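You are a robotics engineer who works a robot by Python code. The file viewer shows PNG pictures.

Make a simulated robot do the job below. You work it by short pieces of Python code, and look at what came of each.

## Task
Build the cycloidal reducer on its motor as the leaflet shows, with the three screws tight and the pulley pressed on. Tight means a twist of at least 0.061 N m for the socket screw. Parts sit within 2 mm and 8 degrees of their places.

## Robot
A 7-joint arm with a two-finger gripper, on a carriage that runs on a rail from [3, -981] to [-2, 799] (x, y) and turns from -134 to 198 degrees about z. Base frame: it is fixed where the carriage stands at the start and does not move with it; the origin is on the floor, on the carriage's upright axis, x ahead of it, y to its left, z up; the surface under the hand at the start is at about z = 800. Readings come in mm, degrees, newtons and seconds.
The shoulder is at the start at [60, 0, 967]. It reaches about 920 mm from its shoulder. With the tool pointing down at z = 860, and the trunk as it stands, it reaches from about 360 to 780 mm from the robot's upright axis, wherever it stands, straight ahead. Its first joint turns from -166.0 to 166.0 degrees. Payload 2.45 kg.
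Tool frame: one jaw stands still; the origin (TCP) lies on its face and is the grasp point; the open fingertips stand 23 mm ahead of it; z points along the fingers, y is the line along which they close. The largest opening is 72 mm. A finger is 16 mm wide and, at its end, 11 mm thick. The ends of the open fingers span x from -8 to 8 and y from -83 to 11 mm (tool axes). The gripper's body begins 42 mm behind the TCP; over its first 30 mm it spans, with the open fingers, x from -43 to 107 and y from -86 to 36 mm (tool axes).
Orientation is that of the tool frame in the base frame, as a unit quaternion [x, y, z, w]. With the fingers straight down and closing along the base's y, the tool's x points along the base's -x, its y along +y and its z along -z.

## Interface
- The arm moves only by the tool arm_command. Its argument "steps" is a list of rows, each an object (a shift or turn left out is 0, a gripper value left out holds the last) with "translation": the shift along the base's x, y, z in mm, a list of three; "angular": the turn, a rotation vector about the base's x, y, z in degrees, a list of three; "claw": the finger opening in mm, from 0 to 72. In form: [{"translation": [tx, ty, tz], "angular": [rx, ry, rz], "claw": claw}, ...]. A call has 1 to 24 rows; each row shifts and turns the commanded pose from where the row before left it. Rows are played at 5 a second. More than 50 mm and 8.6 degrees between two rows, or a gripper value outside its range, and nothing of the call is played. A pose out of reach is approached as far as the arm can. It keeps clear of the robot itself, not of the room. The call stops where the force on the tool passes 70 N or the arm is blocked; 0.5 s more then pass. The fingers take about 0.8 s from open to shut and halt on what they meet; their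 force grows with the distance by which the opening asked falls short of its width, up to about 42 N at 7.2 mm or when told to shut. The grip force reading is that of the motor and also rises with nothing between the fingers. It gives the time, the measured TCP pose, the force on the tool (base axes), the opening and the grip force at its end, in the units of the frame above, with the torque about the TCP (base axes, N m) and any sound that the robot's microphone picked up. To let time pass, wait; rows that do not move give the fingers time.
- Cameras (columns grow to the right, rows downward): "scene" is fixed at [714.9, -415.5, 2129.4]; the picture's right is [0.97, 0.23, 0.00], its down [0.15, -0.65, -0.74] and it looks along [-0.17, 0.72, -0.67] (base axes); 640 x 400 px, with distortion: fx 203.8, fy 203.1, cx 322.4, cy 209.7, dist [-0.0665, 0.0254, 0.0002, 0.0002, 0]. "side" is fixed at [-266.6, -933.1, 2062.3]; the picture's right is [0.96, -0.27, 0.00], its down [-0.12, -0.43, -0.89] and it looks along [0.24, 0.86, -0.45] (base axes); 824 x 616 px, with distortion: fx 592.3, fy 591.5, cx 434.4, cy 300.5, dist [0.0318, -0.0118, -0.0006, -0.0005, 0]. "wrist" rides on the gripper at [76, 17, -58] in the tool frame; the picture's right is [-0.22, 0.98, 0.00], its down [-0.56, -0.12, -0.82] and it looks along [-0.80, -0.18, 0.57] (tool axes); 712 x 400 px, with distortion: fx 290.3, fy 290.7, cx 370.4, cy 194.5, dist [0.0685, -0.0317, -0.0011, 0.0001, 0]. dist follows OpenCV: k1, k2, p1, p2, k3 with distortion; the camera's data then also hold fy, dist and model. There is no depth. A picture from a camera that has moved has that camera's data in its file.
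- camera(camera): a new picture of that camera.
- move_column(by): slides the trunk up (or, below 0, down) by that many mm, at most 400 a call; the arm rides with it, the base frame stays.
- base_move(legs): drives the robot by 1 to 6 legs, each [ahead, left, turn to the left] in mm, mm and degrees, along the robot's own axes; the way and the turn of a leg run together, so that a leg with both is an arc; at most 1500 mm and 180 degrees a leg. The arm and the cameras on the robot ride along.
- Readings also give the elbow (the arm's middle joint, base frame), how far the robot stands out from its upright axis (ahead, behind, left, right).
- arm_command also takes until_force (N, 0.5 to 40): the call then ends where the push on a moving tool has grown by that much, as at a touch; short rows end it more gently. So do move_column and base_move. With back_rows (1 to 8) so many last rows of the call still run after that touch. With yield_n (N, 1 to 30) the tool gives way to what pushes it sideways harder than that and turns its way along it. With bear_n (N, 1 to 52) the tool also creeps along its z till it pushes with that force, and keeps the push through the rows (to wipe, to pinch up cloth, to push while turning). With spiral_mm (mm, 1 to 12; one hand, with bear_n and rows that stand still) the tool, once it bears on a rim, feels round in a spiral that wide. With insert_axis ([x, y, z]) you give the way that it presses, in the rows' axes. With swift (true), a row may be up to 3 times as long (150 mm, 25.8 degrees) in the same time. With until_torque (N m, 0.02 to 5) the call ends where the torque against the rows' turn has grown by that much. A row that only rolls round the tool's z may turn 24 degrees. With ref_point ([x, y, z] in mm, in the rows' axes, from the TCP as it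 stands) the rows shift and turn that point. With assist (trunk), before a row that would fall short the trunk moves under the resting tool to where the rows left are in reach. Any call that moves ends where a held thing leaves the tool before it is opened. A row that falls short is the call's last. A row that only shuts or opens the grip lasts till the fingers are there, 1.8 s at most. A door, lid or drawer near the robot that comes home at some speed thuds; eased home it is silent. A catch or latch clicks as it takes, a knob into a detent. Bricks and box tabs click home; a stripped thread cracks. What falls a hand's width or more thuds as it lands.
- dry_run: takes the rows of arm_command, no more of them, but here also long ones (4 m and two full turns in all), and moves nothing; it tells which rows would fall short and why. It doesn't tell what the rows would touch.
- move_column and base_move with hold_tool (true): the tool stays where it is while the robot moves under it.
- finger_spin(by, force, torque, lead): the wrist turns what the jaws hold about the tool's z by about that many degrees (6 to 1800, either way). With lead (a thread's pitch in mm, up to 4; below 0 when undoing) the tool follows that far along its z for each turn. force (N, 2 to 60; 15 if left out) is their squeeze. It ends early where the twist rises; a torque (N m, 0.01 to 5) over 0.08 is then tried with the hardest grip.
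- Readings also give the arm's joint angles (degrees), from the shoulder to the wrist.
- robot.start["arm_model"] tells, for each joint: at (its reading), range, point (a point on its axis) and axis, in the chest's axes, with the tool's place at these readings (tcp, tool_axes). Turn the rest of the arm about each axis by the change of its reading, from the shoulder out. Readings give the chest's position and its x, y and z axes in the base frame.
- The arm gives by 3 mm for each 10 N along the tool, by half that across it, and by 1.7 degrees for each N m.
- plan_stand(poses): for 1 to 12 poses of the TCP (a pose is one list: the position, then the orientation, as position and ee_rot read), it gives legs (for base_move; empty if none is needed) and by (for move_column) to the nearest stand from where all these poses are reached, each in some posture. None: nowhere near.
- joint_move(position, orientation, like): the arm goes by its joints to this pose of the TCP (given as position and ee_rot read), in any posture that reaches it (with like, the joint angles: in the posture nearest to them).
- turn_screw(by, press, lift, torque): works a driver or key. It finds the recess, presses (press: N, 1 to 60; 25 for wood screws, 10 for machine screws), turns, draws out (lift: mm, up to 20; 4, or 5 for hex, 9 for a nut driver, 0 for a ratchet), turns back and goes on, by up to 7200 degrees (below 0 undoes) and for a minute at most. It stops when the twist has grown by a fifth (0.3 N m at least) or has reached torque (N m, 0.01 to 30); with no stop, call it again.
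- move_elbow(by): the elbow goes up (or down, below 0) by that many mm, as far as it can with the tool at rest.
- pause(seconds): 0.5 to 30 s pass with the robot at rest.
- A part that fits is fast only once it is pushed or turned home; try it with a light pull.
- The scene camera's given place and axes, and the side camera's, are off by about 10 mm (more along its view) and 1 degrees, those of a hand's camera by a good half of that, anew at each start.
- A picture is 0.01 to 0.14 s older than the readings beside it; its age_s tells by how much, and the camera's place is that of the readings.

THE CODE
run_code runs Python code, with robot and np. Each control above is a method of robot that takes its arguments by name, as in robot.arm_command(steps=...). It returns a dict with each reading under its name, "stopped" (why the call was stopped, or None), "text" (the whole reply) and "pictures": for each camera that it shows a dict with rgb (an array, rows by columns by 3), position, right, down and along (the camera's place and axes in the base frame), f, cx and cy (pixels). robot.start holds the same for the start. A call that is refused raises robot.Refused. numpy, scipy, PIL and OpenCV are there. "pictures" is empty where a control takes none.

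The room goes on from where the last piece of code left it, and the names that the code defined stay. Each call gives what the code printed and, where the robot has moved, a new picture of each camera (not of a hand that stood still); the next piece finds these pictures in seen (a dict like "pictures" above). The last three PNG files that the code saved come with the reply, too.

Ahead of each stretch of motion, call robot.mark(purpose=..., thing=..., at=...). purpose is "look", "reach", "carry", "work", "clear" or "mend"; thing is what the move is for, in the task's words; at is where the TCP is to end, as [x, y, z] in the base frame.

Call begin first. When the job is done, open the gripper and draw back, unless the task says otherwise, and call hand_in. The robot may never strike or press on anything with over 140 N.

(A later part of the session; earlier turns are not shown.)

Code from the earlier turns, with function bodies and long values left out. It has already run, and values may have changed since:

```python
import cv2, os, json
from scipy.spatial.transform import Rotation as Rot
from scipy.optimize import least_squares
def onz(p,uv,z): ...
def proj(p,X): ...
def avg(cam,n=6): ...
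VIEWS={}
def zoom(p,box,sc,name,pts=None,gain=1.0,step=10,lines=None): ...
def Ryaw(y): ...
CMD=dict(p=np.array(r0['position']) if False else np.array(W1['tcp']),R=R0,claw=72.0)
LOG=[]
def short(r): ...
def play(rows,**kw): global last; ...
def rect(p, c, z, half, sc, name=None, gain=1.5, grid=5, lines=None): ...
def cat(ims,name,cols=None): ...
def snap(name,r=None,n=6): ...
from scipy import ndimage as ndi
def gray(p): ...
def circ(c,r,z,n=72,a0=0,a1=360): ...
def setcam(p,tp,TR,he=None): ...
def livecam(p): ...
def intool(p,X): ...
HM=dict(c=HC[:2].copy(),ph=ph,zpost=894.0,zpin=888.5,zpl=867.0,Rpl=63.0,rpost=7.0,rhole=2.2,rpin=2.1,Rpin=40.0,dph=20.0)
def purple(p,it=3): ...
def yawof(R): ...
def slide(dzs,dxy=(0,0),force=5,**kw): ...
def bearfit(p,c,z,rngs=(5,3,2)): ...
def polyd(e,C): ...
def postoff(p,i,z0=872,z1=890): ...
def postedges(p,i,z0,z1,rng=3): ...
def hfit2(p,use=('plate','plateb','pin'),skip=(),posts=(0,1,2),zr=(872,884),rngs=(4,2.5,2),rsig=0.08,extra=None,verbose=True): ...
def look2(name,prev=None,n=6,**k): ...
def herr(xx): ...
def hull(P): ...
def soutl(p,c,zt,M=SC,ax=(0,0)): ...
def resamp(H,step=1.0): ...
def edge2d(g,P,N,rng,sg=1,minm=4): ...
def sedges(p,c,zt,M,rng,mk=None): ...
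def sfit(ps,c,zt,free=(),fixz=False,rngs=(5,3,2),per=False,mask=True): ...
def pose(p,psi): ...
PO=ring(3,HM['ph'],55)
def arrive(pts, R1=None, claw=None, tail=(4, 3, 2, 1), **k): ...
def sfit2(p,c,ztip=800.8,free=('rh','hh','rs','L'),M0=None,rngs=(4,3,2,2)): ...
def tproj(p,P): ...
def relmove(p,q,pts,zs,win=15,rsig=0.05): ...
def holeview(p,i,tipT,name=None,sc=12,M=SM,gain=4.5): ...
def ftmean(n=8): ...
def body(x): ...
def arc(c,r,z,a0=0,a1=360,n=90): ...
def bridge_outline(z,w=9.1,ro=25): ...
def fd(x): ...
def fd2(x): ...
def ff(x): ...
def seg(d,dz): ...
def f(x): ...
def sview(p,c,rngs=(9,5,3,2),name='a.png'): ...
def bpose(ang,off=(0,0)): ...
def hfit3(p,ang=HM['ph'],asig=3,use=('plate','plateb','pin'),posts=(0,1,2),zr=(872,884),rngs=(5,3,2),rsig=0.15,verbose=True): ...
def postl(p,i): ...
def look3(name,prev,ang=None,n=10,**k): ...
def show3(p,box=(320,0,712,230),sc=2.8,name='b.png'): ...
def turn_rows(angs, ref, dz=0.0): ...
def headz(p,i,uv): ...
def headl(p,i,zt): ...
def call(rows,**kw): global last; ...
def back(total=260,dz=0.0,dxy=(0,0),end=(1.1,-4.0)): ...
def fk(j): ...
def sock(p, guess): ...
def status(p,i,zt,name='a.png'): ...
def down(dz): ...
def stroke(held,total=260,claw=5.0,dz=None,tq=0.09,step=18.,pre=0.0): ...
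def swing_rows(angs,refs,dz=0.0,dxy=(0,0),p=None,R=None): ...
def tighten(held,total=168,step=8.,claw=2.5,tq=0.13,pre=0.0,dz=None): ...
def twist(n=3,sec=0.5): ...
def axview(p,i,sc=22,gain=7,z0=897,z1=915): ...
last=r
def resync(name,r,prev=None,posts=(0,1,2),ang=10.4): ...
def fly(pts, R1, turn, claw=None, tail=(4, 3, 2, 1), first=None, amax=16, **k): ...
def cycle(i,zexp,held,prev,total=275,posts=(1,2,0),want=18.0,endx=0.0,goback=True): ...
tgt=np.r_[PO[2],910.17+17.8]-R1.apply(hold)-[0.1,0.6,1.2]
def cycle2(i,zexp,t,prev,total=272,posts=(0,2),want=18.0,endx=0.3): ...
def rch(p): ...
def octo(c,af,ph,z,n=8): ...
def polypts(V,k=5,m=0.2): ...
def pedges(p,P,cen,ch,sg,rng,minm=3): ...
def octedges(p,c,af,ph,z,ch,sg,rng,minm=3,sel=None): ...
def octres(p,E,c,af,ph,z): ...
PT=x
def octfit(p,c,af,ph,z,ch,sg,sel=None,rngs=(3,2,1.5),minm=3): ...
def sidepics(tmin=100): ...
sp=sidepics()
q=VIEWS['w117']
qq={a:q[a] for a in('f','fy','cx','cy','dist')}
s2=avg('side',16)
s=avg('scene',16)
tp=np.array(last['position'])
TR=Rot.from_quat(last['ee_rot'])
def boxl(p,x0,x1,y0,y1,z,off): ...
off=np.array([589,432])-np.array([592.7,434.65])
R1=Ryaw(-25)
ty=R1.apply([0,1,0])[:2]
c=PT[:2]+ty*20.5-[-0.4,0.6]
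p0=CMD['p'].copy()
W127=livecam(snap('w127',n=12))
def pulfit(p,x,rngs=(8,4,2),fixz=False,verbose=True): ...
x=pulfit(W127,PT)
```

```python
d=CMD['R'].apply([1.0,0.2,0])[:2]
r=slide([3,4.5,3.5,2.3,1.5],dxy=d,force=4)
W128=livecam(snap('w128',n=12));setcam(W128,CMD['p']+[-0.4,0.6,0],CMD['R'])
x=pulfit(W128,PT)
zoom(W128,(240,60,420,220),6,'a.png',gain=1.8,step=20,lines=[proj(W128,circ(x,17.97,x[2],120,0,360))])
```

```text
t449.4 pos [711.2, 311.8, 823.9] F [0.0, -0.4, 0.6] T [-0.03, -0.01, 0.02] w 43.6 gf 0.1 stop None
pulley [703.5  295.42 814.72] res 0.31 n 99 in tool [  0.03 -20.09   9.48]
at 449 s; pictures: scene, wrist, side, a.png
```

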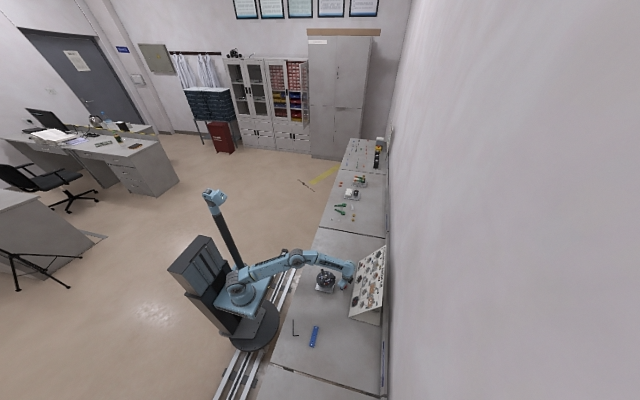

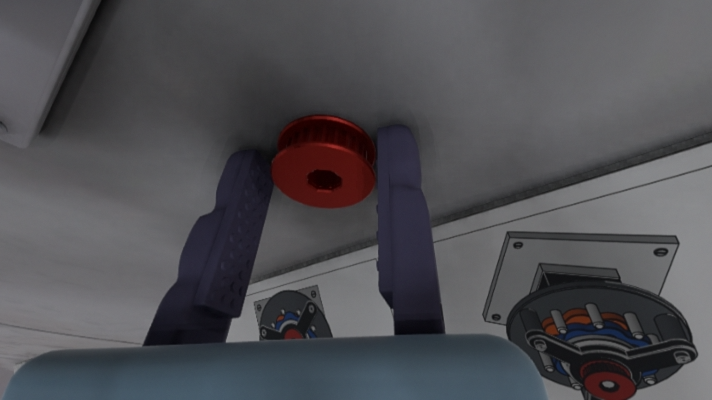

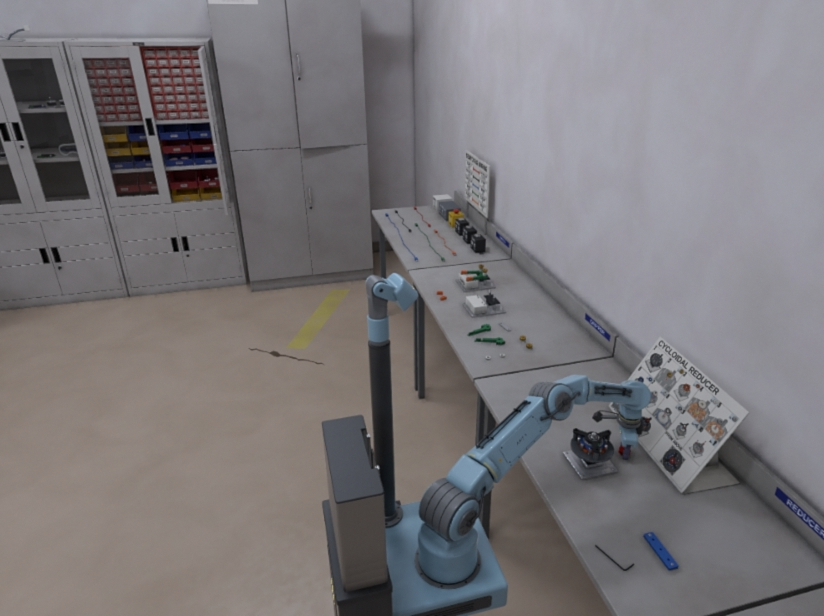

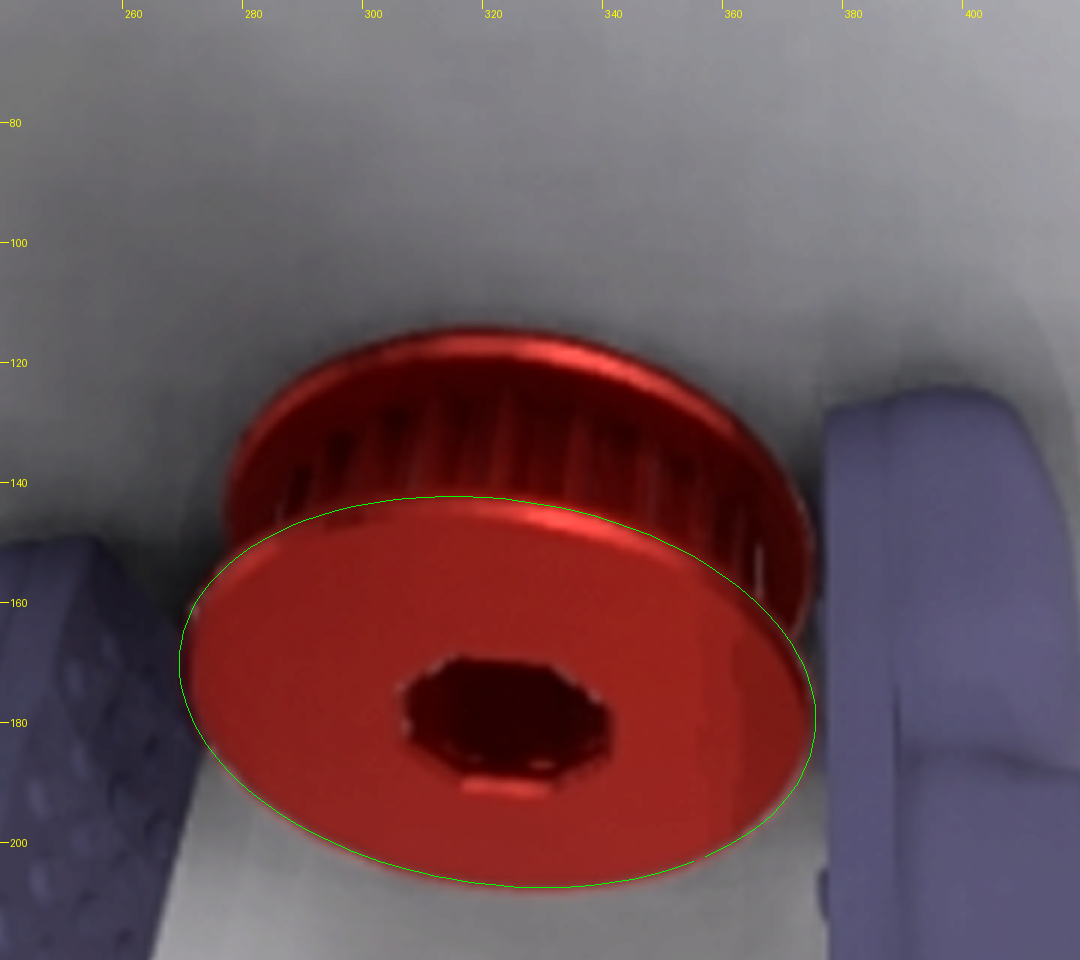

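```python
d=CMD['R'].apply([0,-1.4,-0.1])
r=play([dict(translation=[float(v) for v in d]),dict(translation=[0,0,0]),dict(claw=26.0)]);CMD['p']=CMD['p']+d;CMD['claw']=26.0;print(short(r))
W129=livecam(snap('w129',n=20));setcam(W129,CMD['p']+[-0.4,0.6,0],CMD['R'])
x=pulfit(W129,x)
zoom(W129,(250,90,410,220),6.5,'a.png',gain=1.8,step=20,lines=[proj(W129,circ(x,17.97,x[2],120,0,360))])
xs=[]
for q,c in ((W127,pulfit(W127,PT,verbose=False)),(W128,pulfit(W128,PT,verbose=False)),(W129,x)):
    b,s=octfit(q,c,11.8,1,c[2],rch(q),1);print('bore',b.round(2),s.round(1),'off',(b[:2]-c[:2]).round(2));xs.append((c,b))
cat([rect(q,c,c[2]+0.5,9,20,gain=2.2,lines=[octo(b,13.4,b[3],0)]) for q,(c,b) in zip((W127,W128,W129),xs)],'b.png')
```

```text
t450.7 pos [712.6, 311.2, 823.5] F [0.0, 0.3, -0.4] T [0.01, 0.02, 0.03] w 34.4 gf 37.3 stop None
pulley [704.4  296.46 814.99] res 0.25 n 88 in tool [ -0.34 -17.38   9.31]
bore [703.24 295.5   11.49  -1.69] 0.9 off [-0.04 -0.11]
bore [703.56 295.36  11.61   1.74] 0.7 off [ 0.06 -0.06]
bore [704.64 296.22  11.97   0.07] 0.8 off [ 0.25 -0.24]
at 451 s; pictures: scene, wrist, side, a.png, b.png
```

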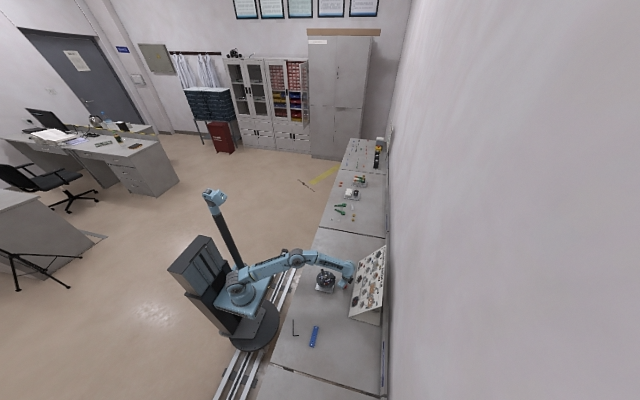

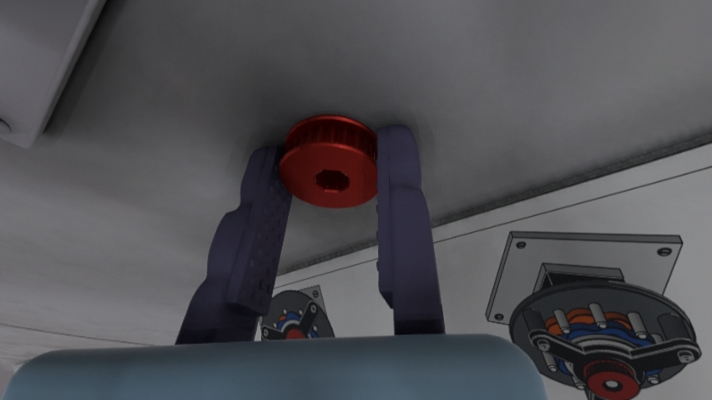

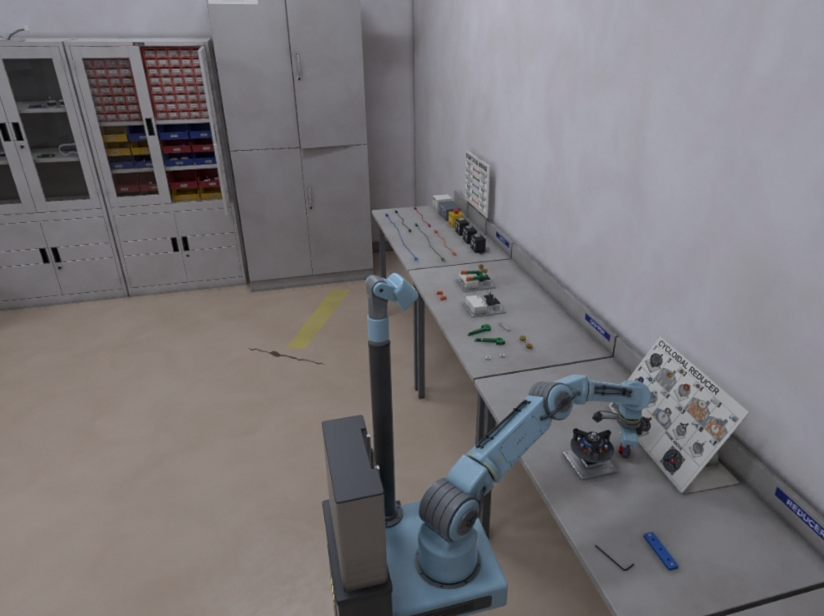

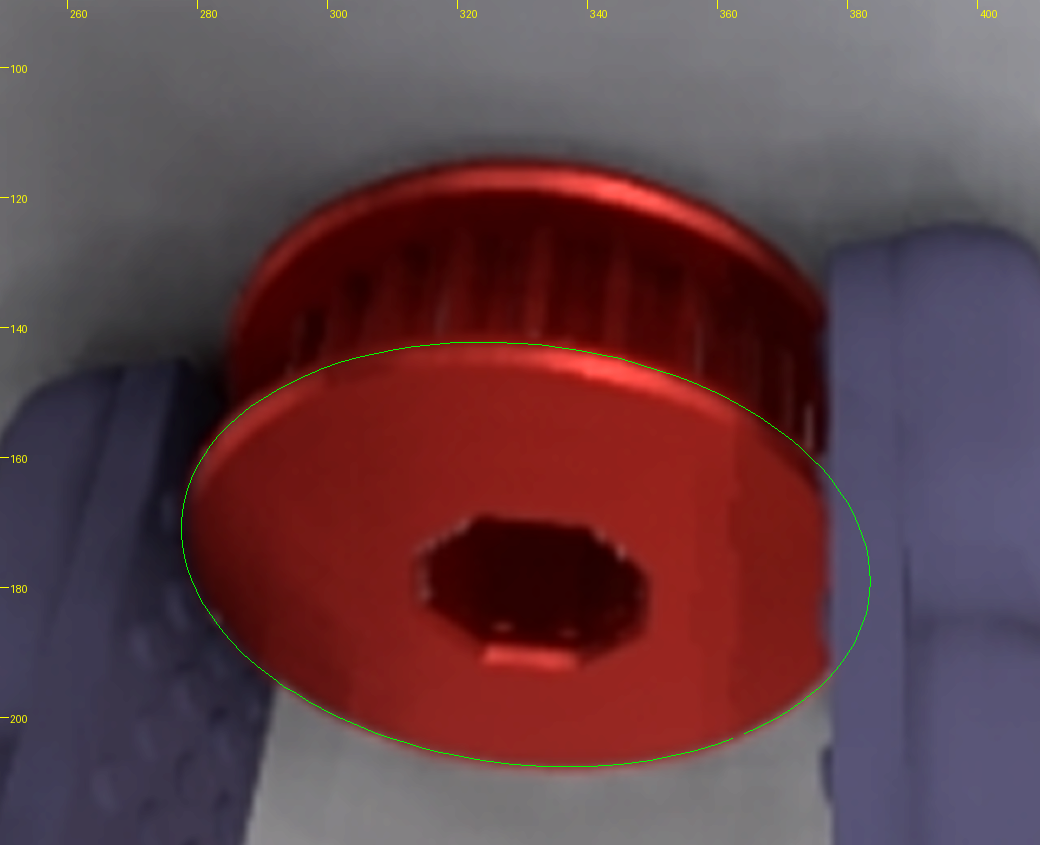

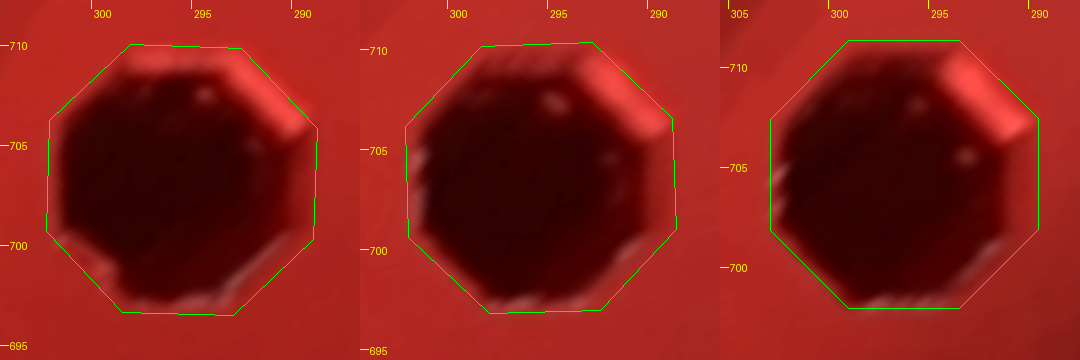

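```python
for nm in ('w119','w121','w123','w125'):
    p=VIEWS[nm];cam=np.degrees(np.arctan2(*(p['position'][:2]-HM['c'])[::-1]))
    try: b=bearfit(p,HM['c'],901.4)
    except Exception as e: print(e)
pulT=intool(W129,x)*[1,1,0]+[0,0,22.4];print(pulT)
R1=Ryaw(-28.0);AX=np.array([576.95,280.9])
tgt=np.r_[AX,918.2]-R1.apply(pulT)-[0.0,0.5,0.3]
robot.mark(purpose='carry',thing='pulley',at=[float(tgt[0]),float(tgt[1]),925.0])
p0=CMD['p'].copy()
arrive([p0+[0,0,127],np.r_[tgt[:2]+[8,1],954],tgt],R1,smooth=28,rotfrac=(0.5,0.9))
W130=livecam(snap('w130',n=14));setcam(W130,CMD['p']+[0,0.5,0.3],CMD['R'])
_purple=purple
def purple(p,it=3):
    m=_purple(p,it)
    if p.get('pul'): m=m|ndi.binary_dilation(p['pul'](),iterations=it+1)
    return m
def pmask(p):
    top=p['tp']+p['TR'].apply(pulT-[0,0,13.6]);bot=p['tp']+p['TR'].apply(pulT)
    H=hull(proj(p,np.r_[circ(top,18.2,top[2],60),circ(bot,18.2,bot[2],60)]));m=np.zeros(p['rgb'].shape[:2],np.uint8);cv2.fillPoly(m,[H.round().astype(np.int32)],1);return m>0
PM=pmask(W130);W130['pul']=lambda:PM
hfit3(W130,10.6,asig=0.1,rngs=(6,4,2.5,2),posts=(0,2))
print('pulley bottom centre',(W130['tp']+W130['TR'].apply(pulT)).round(2),'yaw %.1f'%yawof(W130['TR']),'tilt',np.degrees(W130['TR'].apply([0,0,1])[:2]).round(2))
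pulfit(W130,W130['tp']+W130['TR'].apply(pulT-[0,0,13.1]))
show3(W130,(150,0,520,230),2.9,'a.png')
```

```text
bearing [576.74 280.34 901.98   0.06] res 0.11 60
bearing [576.87 279.33 902.26   0.04] res 0.10 61
bearing [576.87 279.66 902.05   0.05] res 0.10 60
Traceback (most recent call last):
  File "code171", line 2, in <module>
    p=VIEWS[nm];cam=np.degrees(np.arctan2(*(p['position'][:2]-HM['c'])[::-1]))
      ~~~~~^^^^
KeyError: 'w125'
at 451 s; pictures: none, as the robot has not moved
```

```python
pulT=intool(W129,x)*[1,1,0]+[0,0,22.4];print(pulT)
R1=Ryaw(-28.0);AX=np.array([576.9,280.6])
tgt=np.r_[AX,918.4]-R1.apply(pulT)-[0.0,0.5,0.3]
robot.mark(purpose='carry',thing='pulley',at=[float(tgt[0]),float(tgt[1]),925.0])
p0=CMD['p'].copy()
arrive([p0+[0,0,127],np.r_[tgt[:2]+[8,1],954],tgt],R1,smooth=28,rotfrac=(0.5,0.9))
W130=livecam(snap('w130',n=14));setcam(W130,CMD['p']+[0,0.5,0.3],CMD['R'])
_purple=purple
PMON=[None]
def purple(p,it=3):
    m=_purple(p,it)
    if PMON[0] is not None: m=m|ndi.binary_dilation(PMON[0],iterations=it+1)
    return m
def pmask(p):
    top=p['tp']+p['TR'].apply(pulT-[0,0,13.6]);bot=p['tp']+p['TR'].apply(pulT)
    H=hull(proj(p,np.r_[circ(top,18.2,top[2],60),circ(bot,18.2,bot[2],60)]));m=np.zeros(p['rgb'].shape[:2],np.uint8);cv2.fillPoly(m,[H.round().astype(np.int32)],1);return m>0
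PM=pmask(W130);PMON[0]=PM
hfit3(W130,10.6,asig=0.1,rngs=(6,4,2.5,2),posts=(0,2));PMON[0]=None
print('pulley bottom centre',(W130['tp']+W130['TR'].apply(pulT)).round(2),'yaw %.1f'%yawof(W130['TR']),'tilt',np.degrees(W130['TR'].apply([0,0,1])[:2]).round(2))
pulfit(W130,W130['tp']+W130['TR'].apply(pulT-[0,0,13.1]))
show3(W130,(150,0,520,230),2.9,'a.png')
```

```text
[ -0.34154523 -17.37731843  22.4       ]
11 rows t453.2 pos [585.4, 298.2, 941.4] F [0.1, -1.3, -0.7] T [-0.01, -0.03, 0.02] w 34.4 gf 37.2 stop None
dev [-0.03  1.48  1.05  0.    0.14 -0.15 10.62 -0.38 -0.45] sd [0.19 0.18 0.09 0.08] posts [ 0.14 -0.02] plate [('plate', 63, np.float64(0.14))] holes [array([-0.73, -0.04]), array([-0.9 , -0.54]), array([-0.38, -0.45])]
pulley bottom centre [576.77 281.6  919.17] yaw -28.1 tilt [-0.14  0.  ]
pulley [576.9  281.41 932.04] res 0.18 n 88 in tool [ -0.52 -17.49   9.53]
at 453 s; pictures: scene, wrist, side, a.png
```

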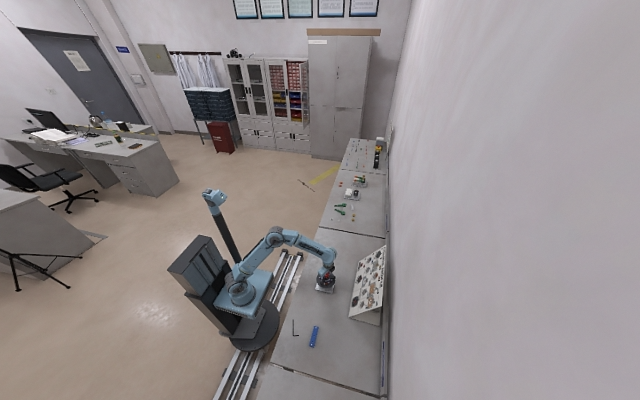

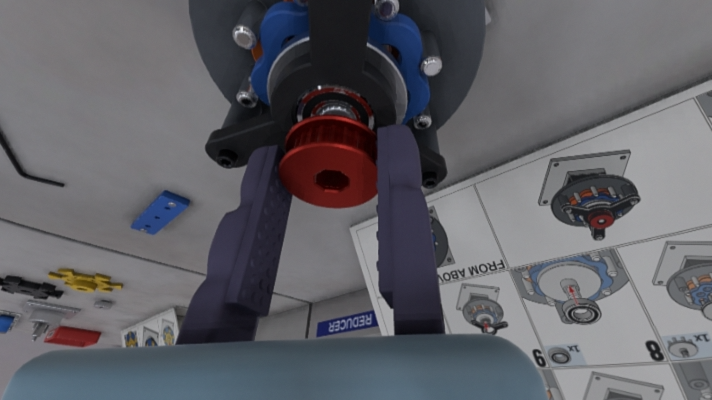

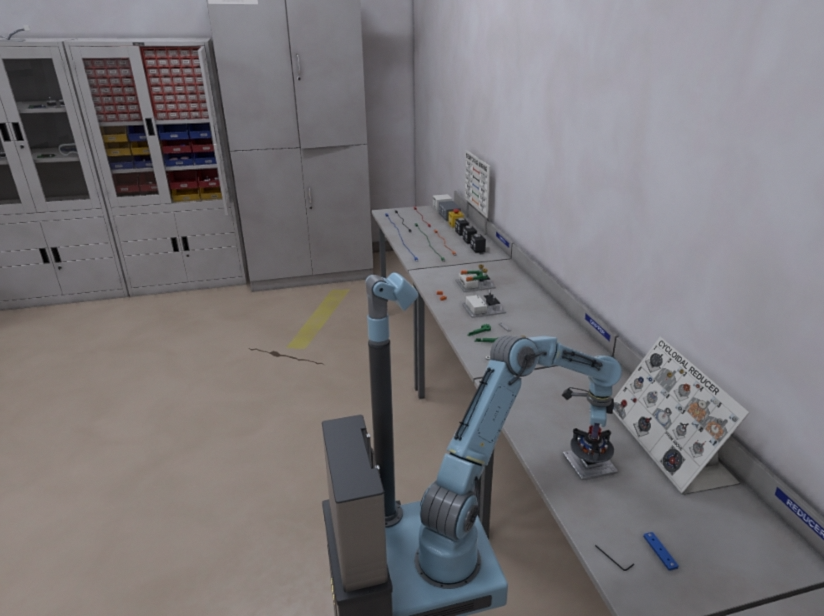

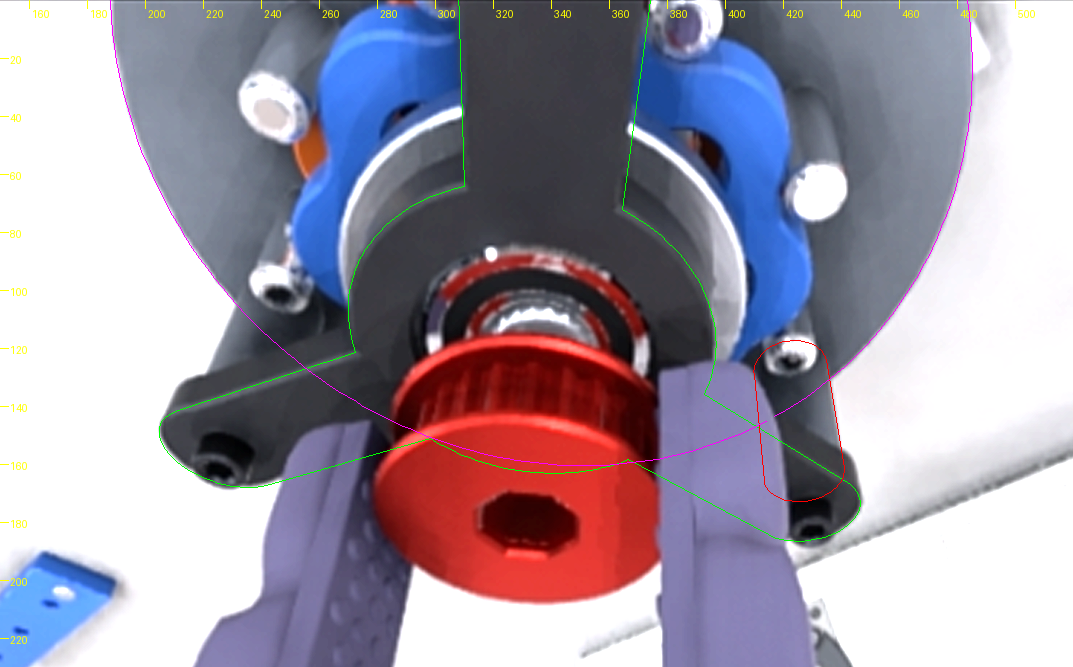

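```python
p=W130;mk=ndi.binary_dilation(PM,iterations=3)|_purple(p,3)
def ringfit(p,c,R,z,sg,ch,mk,rng=4,minm=6):
    x=np.array(c[:2],float)
    for g in (rng,2):
        e=pedges(p,circ(x,R,z,120,0,359),[*x,z],ch,sg,g,minm);e=e[~mk[e[:,1].round().astype(int),e[:,0].round().astype(int)]]
        o=least_squares(lambda a:polyd(e,proj(p,circ(a,R,z,180,0,360))),x,loss='soft_l1',f_scale=0.25);x=o.x
    return x.round(2),len(e),np.median(np.abs(o.fun)).round(2)
mx=p['rgb'].max(2).astype(float)
print('seal outer',ringfit(p,HM['c'],13.27,901.6,1,mx,mk),'seal inner',ringfit(p,HM['c'],10.24,901.6,-1,mx,mk),'flange',ringfit(p,HM['c'],29,891.5,-1,gray(p),mk))
zoom(p,(280,70,400,140),9,'a.png',gain=1.8,step=10,lines=[proj(p,circ(HM['c'],13.27,901.6,90,0,360)),proj(p,circ(HM['c'],7.5,902,90,0,360)),proj(p,octo(HM['c'],11,-3,902))])
```

```text
seal outer (array([576.4 , 280.59]), 55, np.float64(0.11)) seal inner (array([576.45, 280.54]), 46, np.float64(0.1)) flange (array([576.85, 280.73]), 54, np.float64(0.19))
at 453 s; pictures: a.png
```

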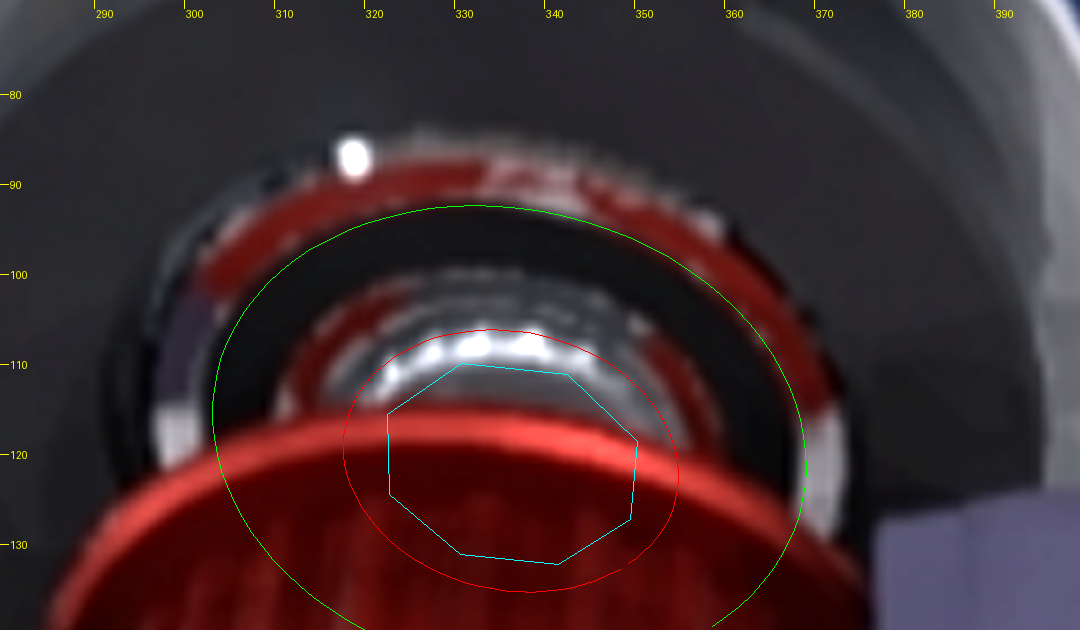

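```python
r=slide([0.8,1.8,1.5,1.2,1.2,1.5,2,2,2,1.5,1],dxy=(-0.1,-0.7),force=6)
print(r['text'])
def plook(name,prev):
    p=livecam(snap(name,n=12));setcam(p,p['cmd'][0]+prev['tp']-prev['cmd'][0],prev['TR']*prev['cmd'][1].inv()*p['cmd'][1])
    if abs(p['tp'][2]-last['position'][2])>1.5: setcam(p,np.r_[p['tp'][:2],last['position'][2]],p['TR'])
    PMON[0]=PM;hfit3(p,10.6,asig=0.1,rngs=(6,4,2.5,2),posts=(0,2));PMON[0]=None
    x=pulfit(p,p['tp']+p['TR'].apply(pulT-[0,0,13.1]));print('tp',p['tp'].round(2));return p,x
W131,x=plook('w131',W130)
zoom(W131,(250,70,410,220),6.5,'a.png',gain=1.8,step=20)
```

```text
t456.2 pos [583.6, 296.0, 926.5] F [-0.4, 2.8, 1.3] T [0.02, -0.07, -0.01] w 34.4 gf 37.8 stop stopped in row 11: the force on the tool changed by as much as was asked; the commanded pose now lies on the row's line, as far along as the tool got
time: 456.2
position: [583.6, 296.0, 926.5]
ee_rot: [0.244, 0.97, 0.0, -0.005]
contact_force: [-0.4, 2.8, 1.3]
torque: [0.02, -0.07, -0.01]
width: 34.4
gripper_force: 37.8
joint angles: [-43.3, 42.8, -32.8, 85.6, 6.3, 69.9, 13.3]
elbow: [291.1, 256.0, 1242.2]
joints allow a turn about the tool's z of: [240.0, -230.0]
trunk travel left (down, up): [-451.0, 139.0]
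robot x, y, heading: [2.0, 70.3, -0.2]
stands out: [640.0, 228.0, 943.0, 1257.0]
chest position: [1.0, 66.1, 967.1]
chest axes: [[1.0, 0.0006, 0.0], [-0.0006, 1.0, -0.0002], [0.0, 0.0002, 1.0]]
heard: snap
stopped in row 11: the force on the tool changed by as much as was asked; the commanded pose now lies on the row's line, as far along as the tool got
dev [-0.76  1.41  0.29  0.09  0.11 -0.06 10.59 -0.26 -0.18] sd [0.17 0.16 0.08 0.08] posts [ 0.18 -0.63 -0.05] plate [('plate', 68, np.float64(0.1))] holes [array([-0.56,  0.17]), array([-0.72, -0.27]), array([-0.26, -0.18])]
pulley [576.14 280.6  916.5 ] res 0.18 n 88 in tool [ -0.57 -17.52   9.58]
tp [583.9  296.32 926.09]
at 456 s; pictures: scene, wrist, side, a.png
```

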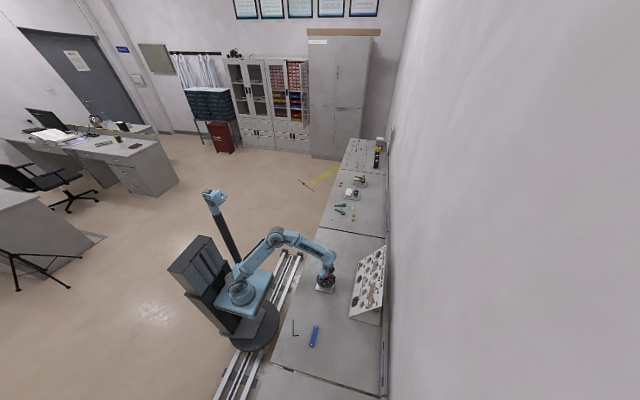

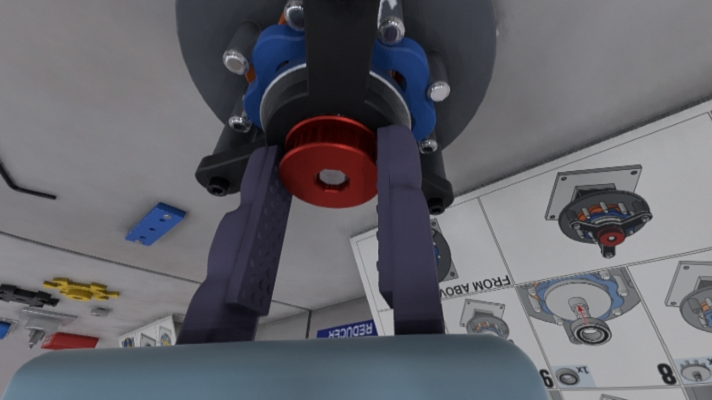

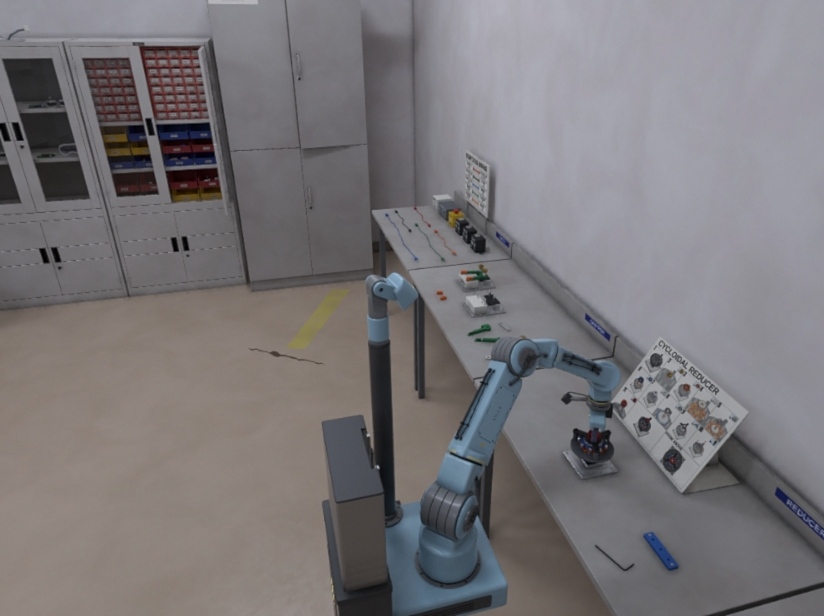

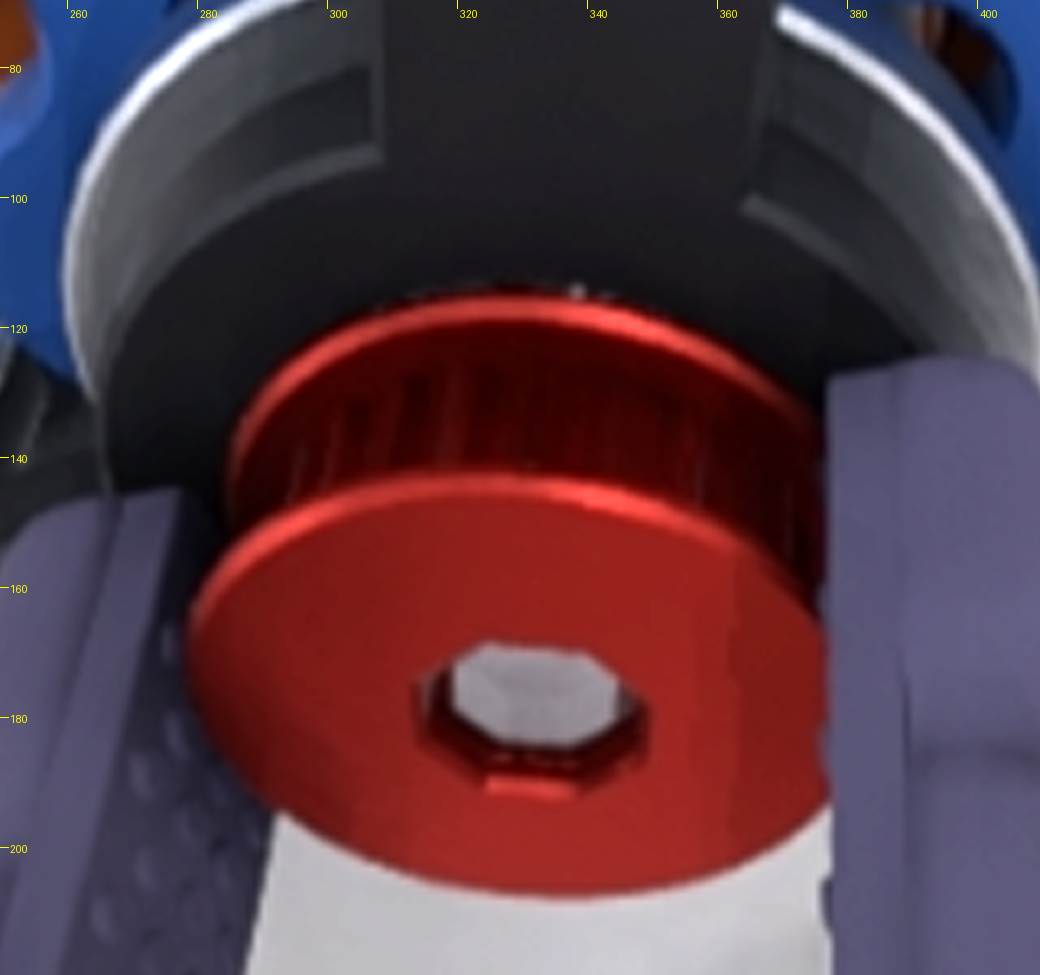

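```python
robot.mark(purpose='work',thing='pulley',at=[583.9,296.5,925.0])
CMD['p'][2]=W131['tp'][2]-0.7;W131['cmd']=(CMD['p'].copy(),CMD['R'])
rows=[dict(translation=[0.1,0.3,-1.5])]+[dict(translation=[0.,0.,-1.5])]*5
r=play(rows,until_force=20);print(r['text'])
CMD['p']=CMD['p']+[0.1,0.3,0];CMD['p'][2]=r['position'][2]-0.7
W132,x=plook('w132',W131)
zoom(W132,(250,70,410,220),6.5,'a.png',gain=1.8,step=20)
```

```text
time: 457.5
position: [583.4, 296.2, 926.4]
ee_rot: [0.245, 0.97, -0.002, -0.001]
contact_force: [3.5, 4.5, 19.6]
torque: [-0.14, 0.09, 0.02]
width: 34.4
gripper_force: 37.0
joint angles: [-43.6, 42.9, -33.0, 85.7, 6.3, 69.5, 13.6]
elbow: [290.4, 257.3, 1244.2]
joints allow a turn about the tool's z of: [240.0, -230.0]
trunk travel left (down, up): [-451.0, 139.0]
robot x, y, heading: [2.1, 70.3, -0.2]
stands out: [638.0, 228.0, 943.0, 1257.0]
chest position: [-1.2, 65.5, 968.1]
chest axes: [[1.0, 0.0006, 0.0008], [-0.0006, 1.0, 0.0001], [-0.0008, -0.0001, 1.0]]
dev [-0.73  0.94  0.27  0.05  0.01 -0.11 10.6  -0.19 -0.28] sd [0.15 0.14 0.08 0.08] posts [ 0.03 -0.06] plate [('plate', 67, np.float64(0.11))] holes [array([-0.51,  0.09]), array([-0.67, -0.37]), array([-0.19, -0.28])]
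pulley [576.21 280.57 916.5 ] res 0.19 n 88 in tool [ -0.45 -17.43   9.46]
tp [584.02 296.15 925.97]
at 458 s; pictures: scene, wrist, side, a.png
```

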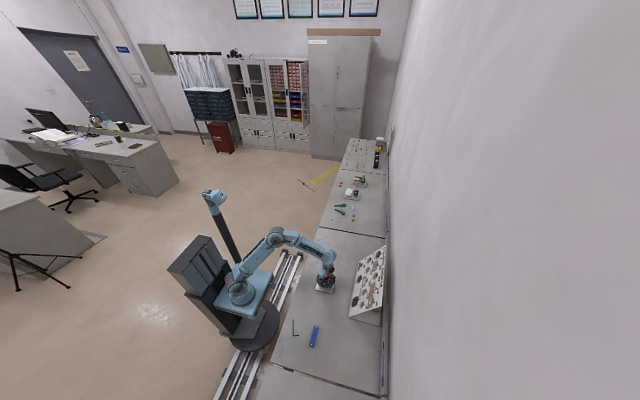

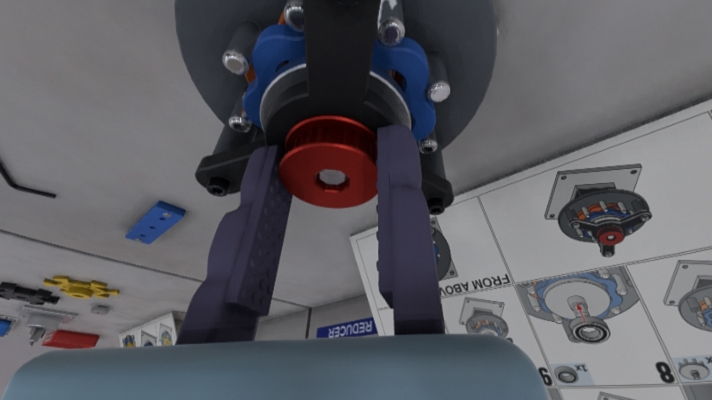

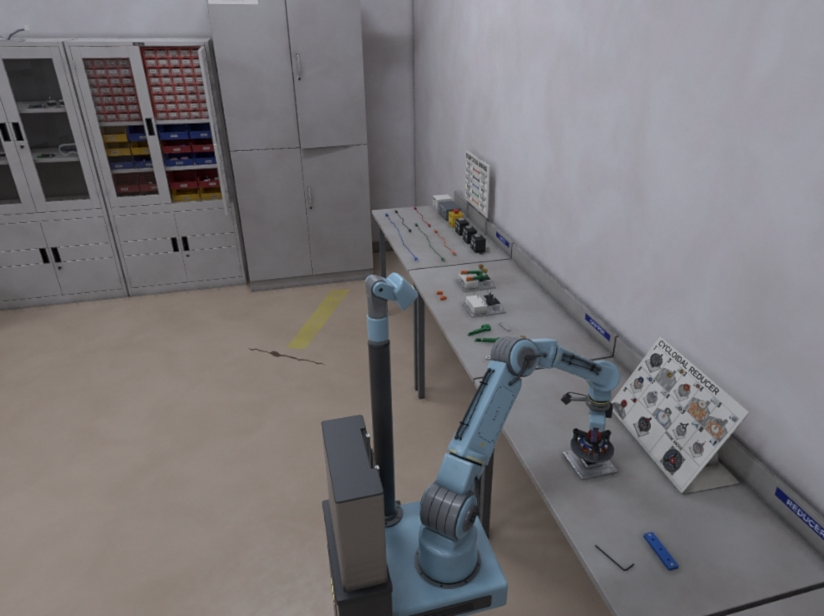

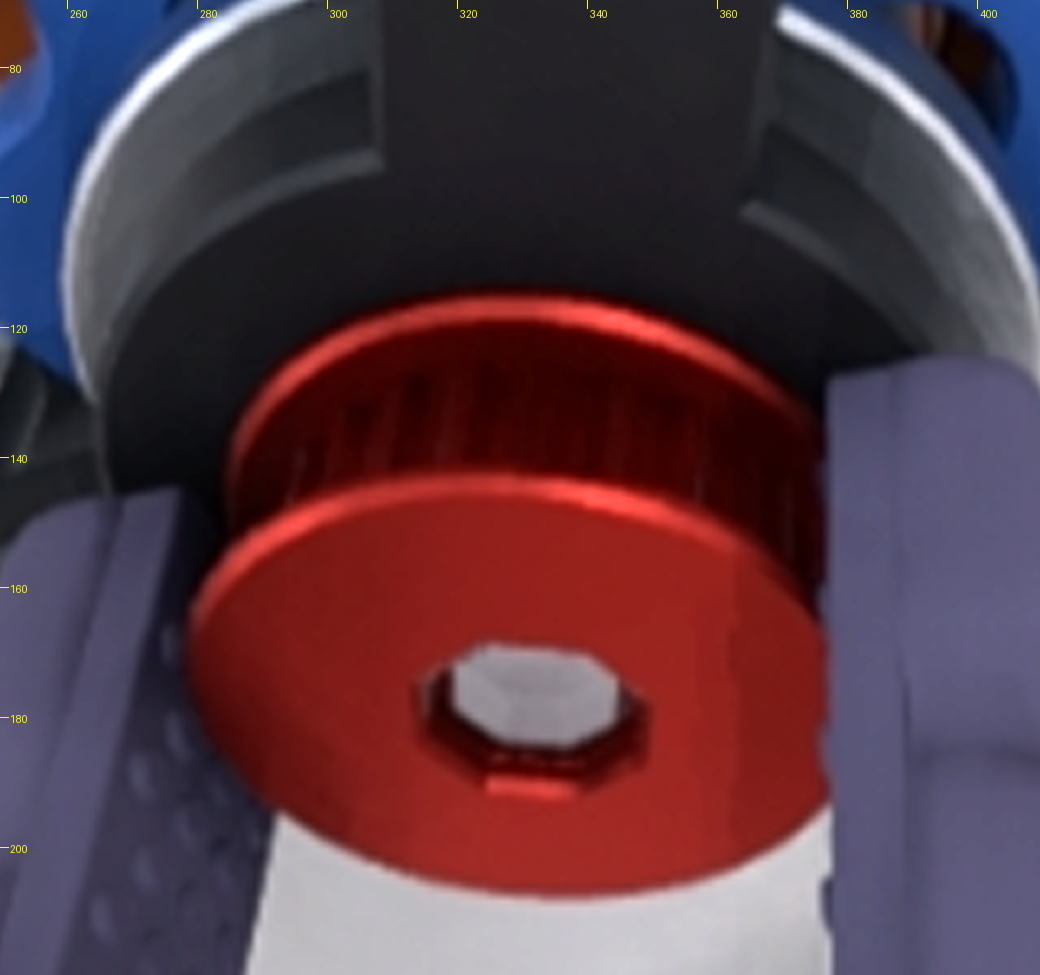

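```python
robot.mark(purpose='clear',thing='pulley',at=[560,297,1010])
r=call([{'translation':[0,0,2.8]},{'translation':[0,0,2.5]},{'translation':[0,0,0]}])
print(short(r))
if abs(r['contact_force'][2])<5 and not r['stopped']:
    s=CMD['R'].apply([0,1.5,0])
    r=call([{'translation':[0,0,0],'claw':46},{'translation':[float(s[0]),float(s[1]),0.5],'claw':46}])
    print(short(r)); print(r['text'])
```

```text
t458.2 pos [583.5, 296.2, 926.4] F [-0.3, 3.0, 8.9] T [-0.07, 0.02, -0.02] w 34.4 gf 37.2 stop None
at 458 s; pictures: scene, wrist, side
```

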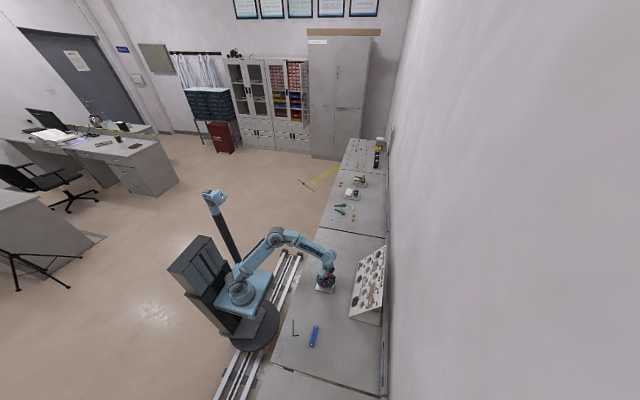

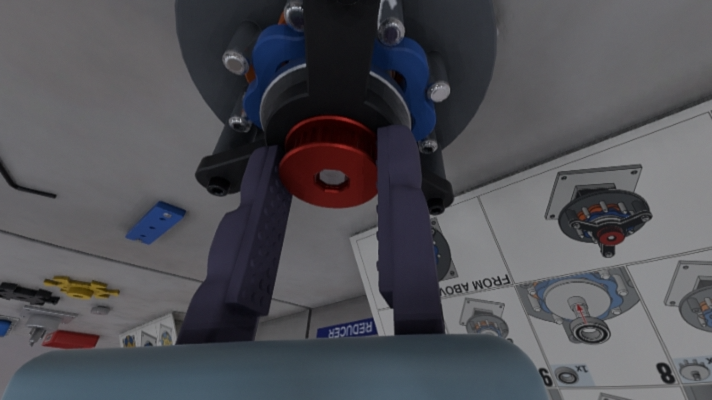

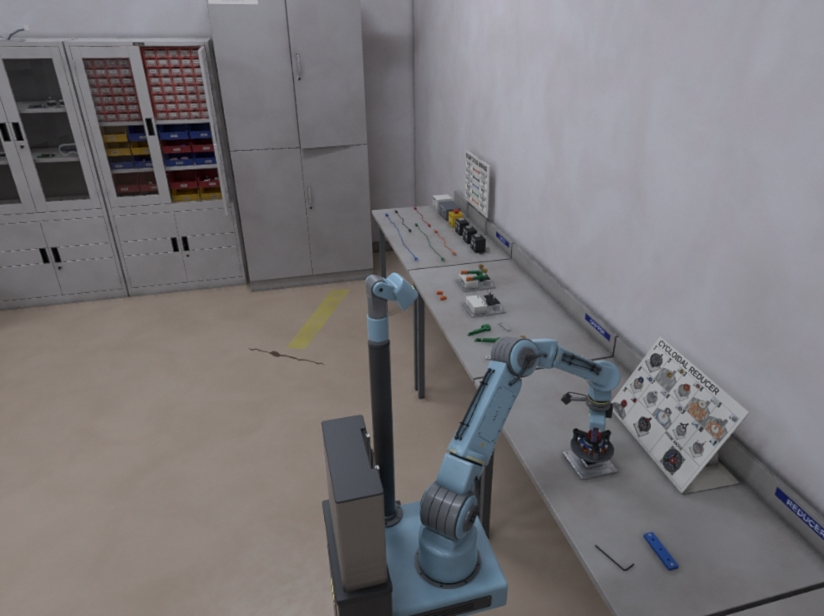

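```python
r=call([{'translation':[0,0,2.8]},{'translation':[0,0,0]}])
print(short(r))
if abs(r['contact_force'][2])<4.5 and not r['stopped']:
    s=CMD['R'].apply([0,1.5,0])
    r=call([{'translation':[0,0,0],'claw':46},{'translation':[float(s[0]),float(s[1]),0.8],'claw':46}])
    print(short(r)); print(r['text'])
```

```text
t458.7 pos [583.5, 296.2, 926.4] F [-0.6, 0.8, 0.3] T [0.03, -0.01, -0.01] w 34.4 gf 36.9 stop None
t459.5 pos [583.7, 296.4, 926.4] F [0.1, 1.3, -0.5] T [-0.01, -0.02, -0.02] w 45.8 gf 0.1 stop None
time: 459.5
position: [583.7, 296.4, 926.4]
ee_rot: [0.244, 0.97, 0.0, -0.001]
contact_force: [0.1, 1.3, -0.5]
torque: [-0.01, -0.02, -0.02]
width: 45.8
gripper_force: 0.1
joint angles: [-43.4, 42.8, -32.8, 85.6, 6.2, 69.7, 13.5]
elbow: [290.5, 255.9, 1246.0]
joints allow a turn about the tool's z of: [240.0, -230.0]
trunk travel left (down, up): [-451.0, 139.0]
robot x, y, heading: [2.0, 70.3, -0.2]
stands out: [639.0, 228.0, 943.0, 1257.0]
chest position: [0.2, 66.3, 967.6]
chest axes: [[1.0, 0.0006, 0.0], [-0.0006, 1.0, -0.0001], [0.0, 0.0001, 1.0]]
at 460 s; pictures: scene, wrist, side
```

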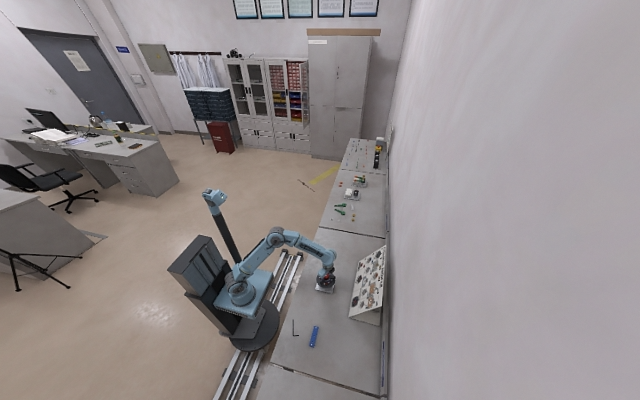

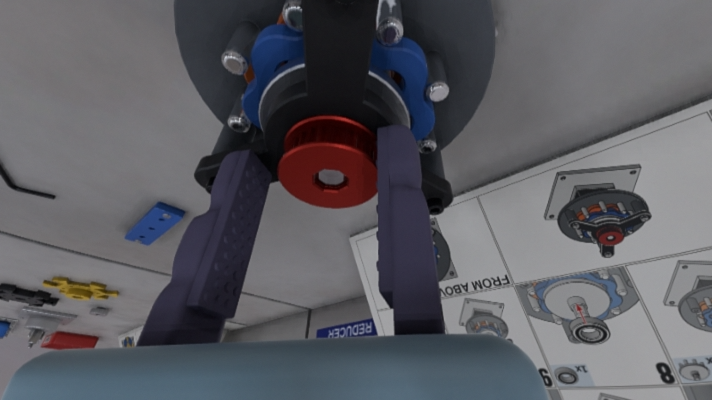

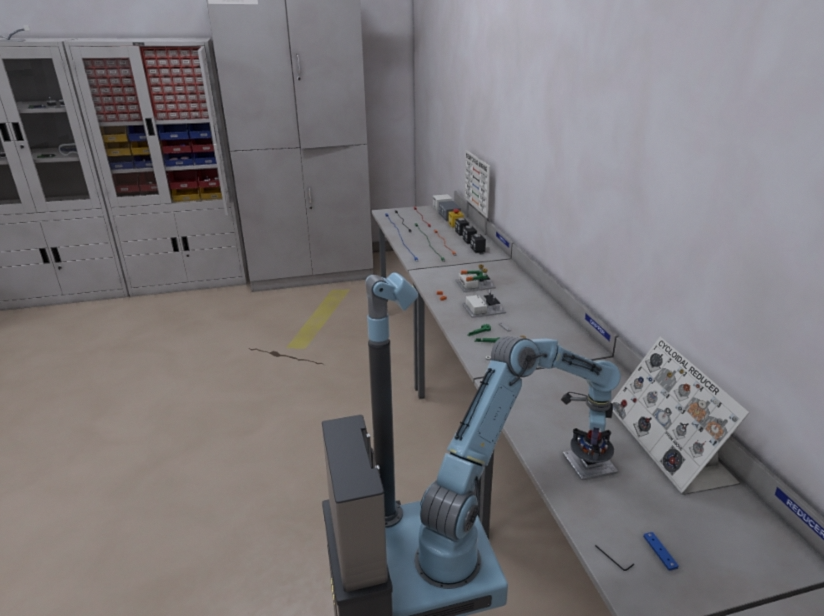

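```python
CMD['p']=np.array(last['position'],float); CMD['claw']=46.0
s=CMD['R'].apply([0,2.0,0])
robot.mark(purpose='clear',thing='pulley',at=[520,330,1010])
p=CMD['p'].copy()
pts=[p+s+[0,0,2],p+s+[0,0,12],p+s+[0,0,28],p+s+[-8,4,48],p+s+[-26,14,68],np.array([535,322,1005.]),np.array([520,330,1010.])]
rows=[];q=p
for a in pts:
    rows.append({'translation':[float(v) for v in (a-q)],'claw':46.0}); q=a
r=call(rows); CMD['p']=q
print(short(r)); print(r['text'])
```

```text
t461.3 pos [522.2, 329.7, 1008.7] F [-0.7, -0.1, 0.2] T [0.03, -0.03, 0.01] w 45.8 gf 0.1 stop None
time: 461.3
position: [522.2, 329.7, 1008.7]
ee_rot: [0.244, 0.97, -0.001, -0.001]
contact_force: [-0.7, -0.1, 0.2]
torque: [0.03, -0.03, 0.01]
width: 45.8
gripper_force: 0.1
joint angles: [-52.6, 32.4, -35.1, 88.7, -1.9, 77.2, 19.9]
elbow: [225.6, 245.9, 1295.1]
joints allow a turn about the tool's z of: [240.0, -220.0]
trunk travel left (down, up): [-451.0, 139.0]
robot x, y, heading: [2.1, 70.3, -0.2]
stands out: [574.0, 228.0, 943.0, 1257.0]
chest position: [0.2, 66.3, 967.5]
chest axes: [[1.0, 0.0006, 0.0001], [-0.0006, 1.0, -0.0001], [-0.0001, 0.0001, 1.0]]
at 461 s; pictures: scene, wrist, side
```

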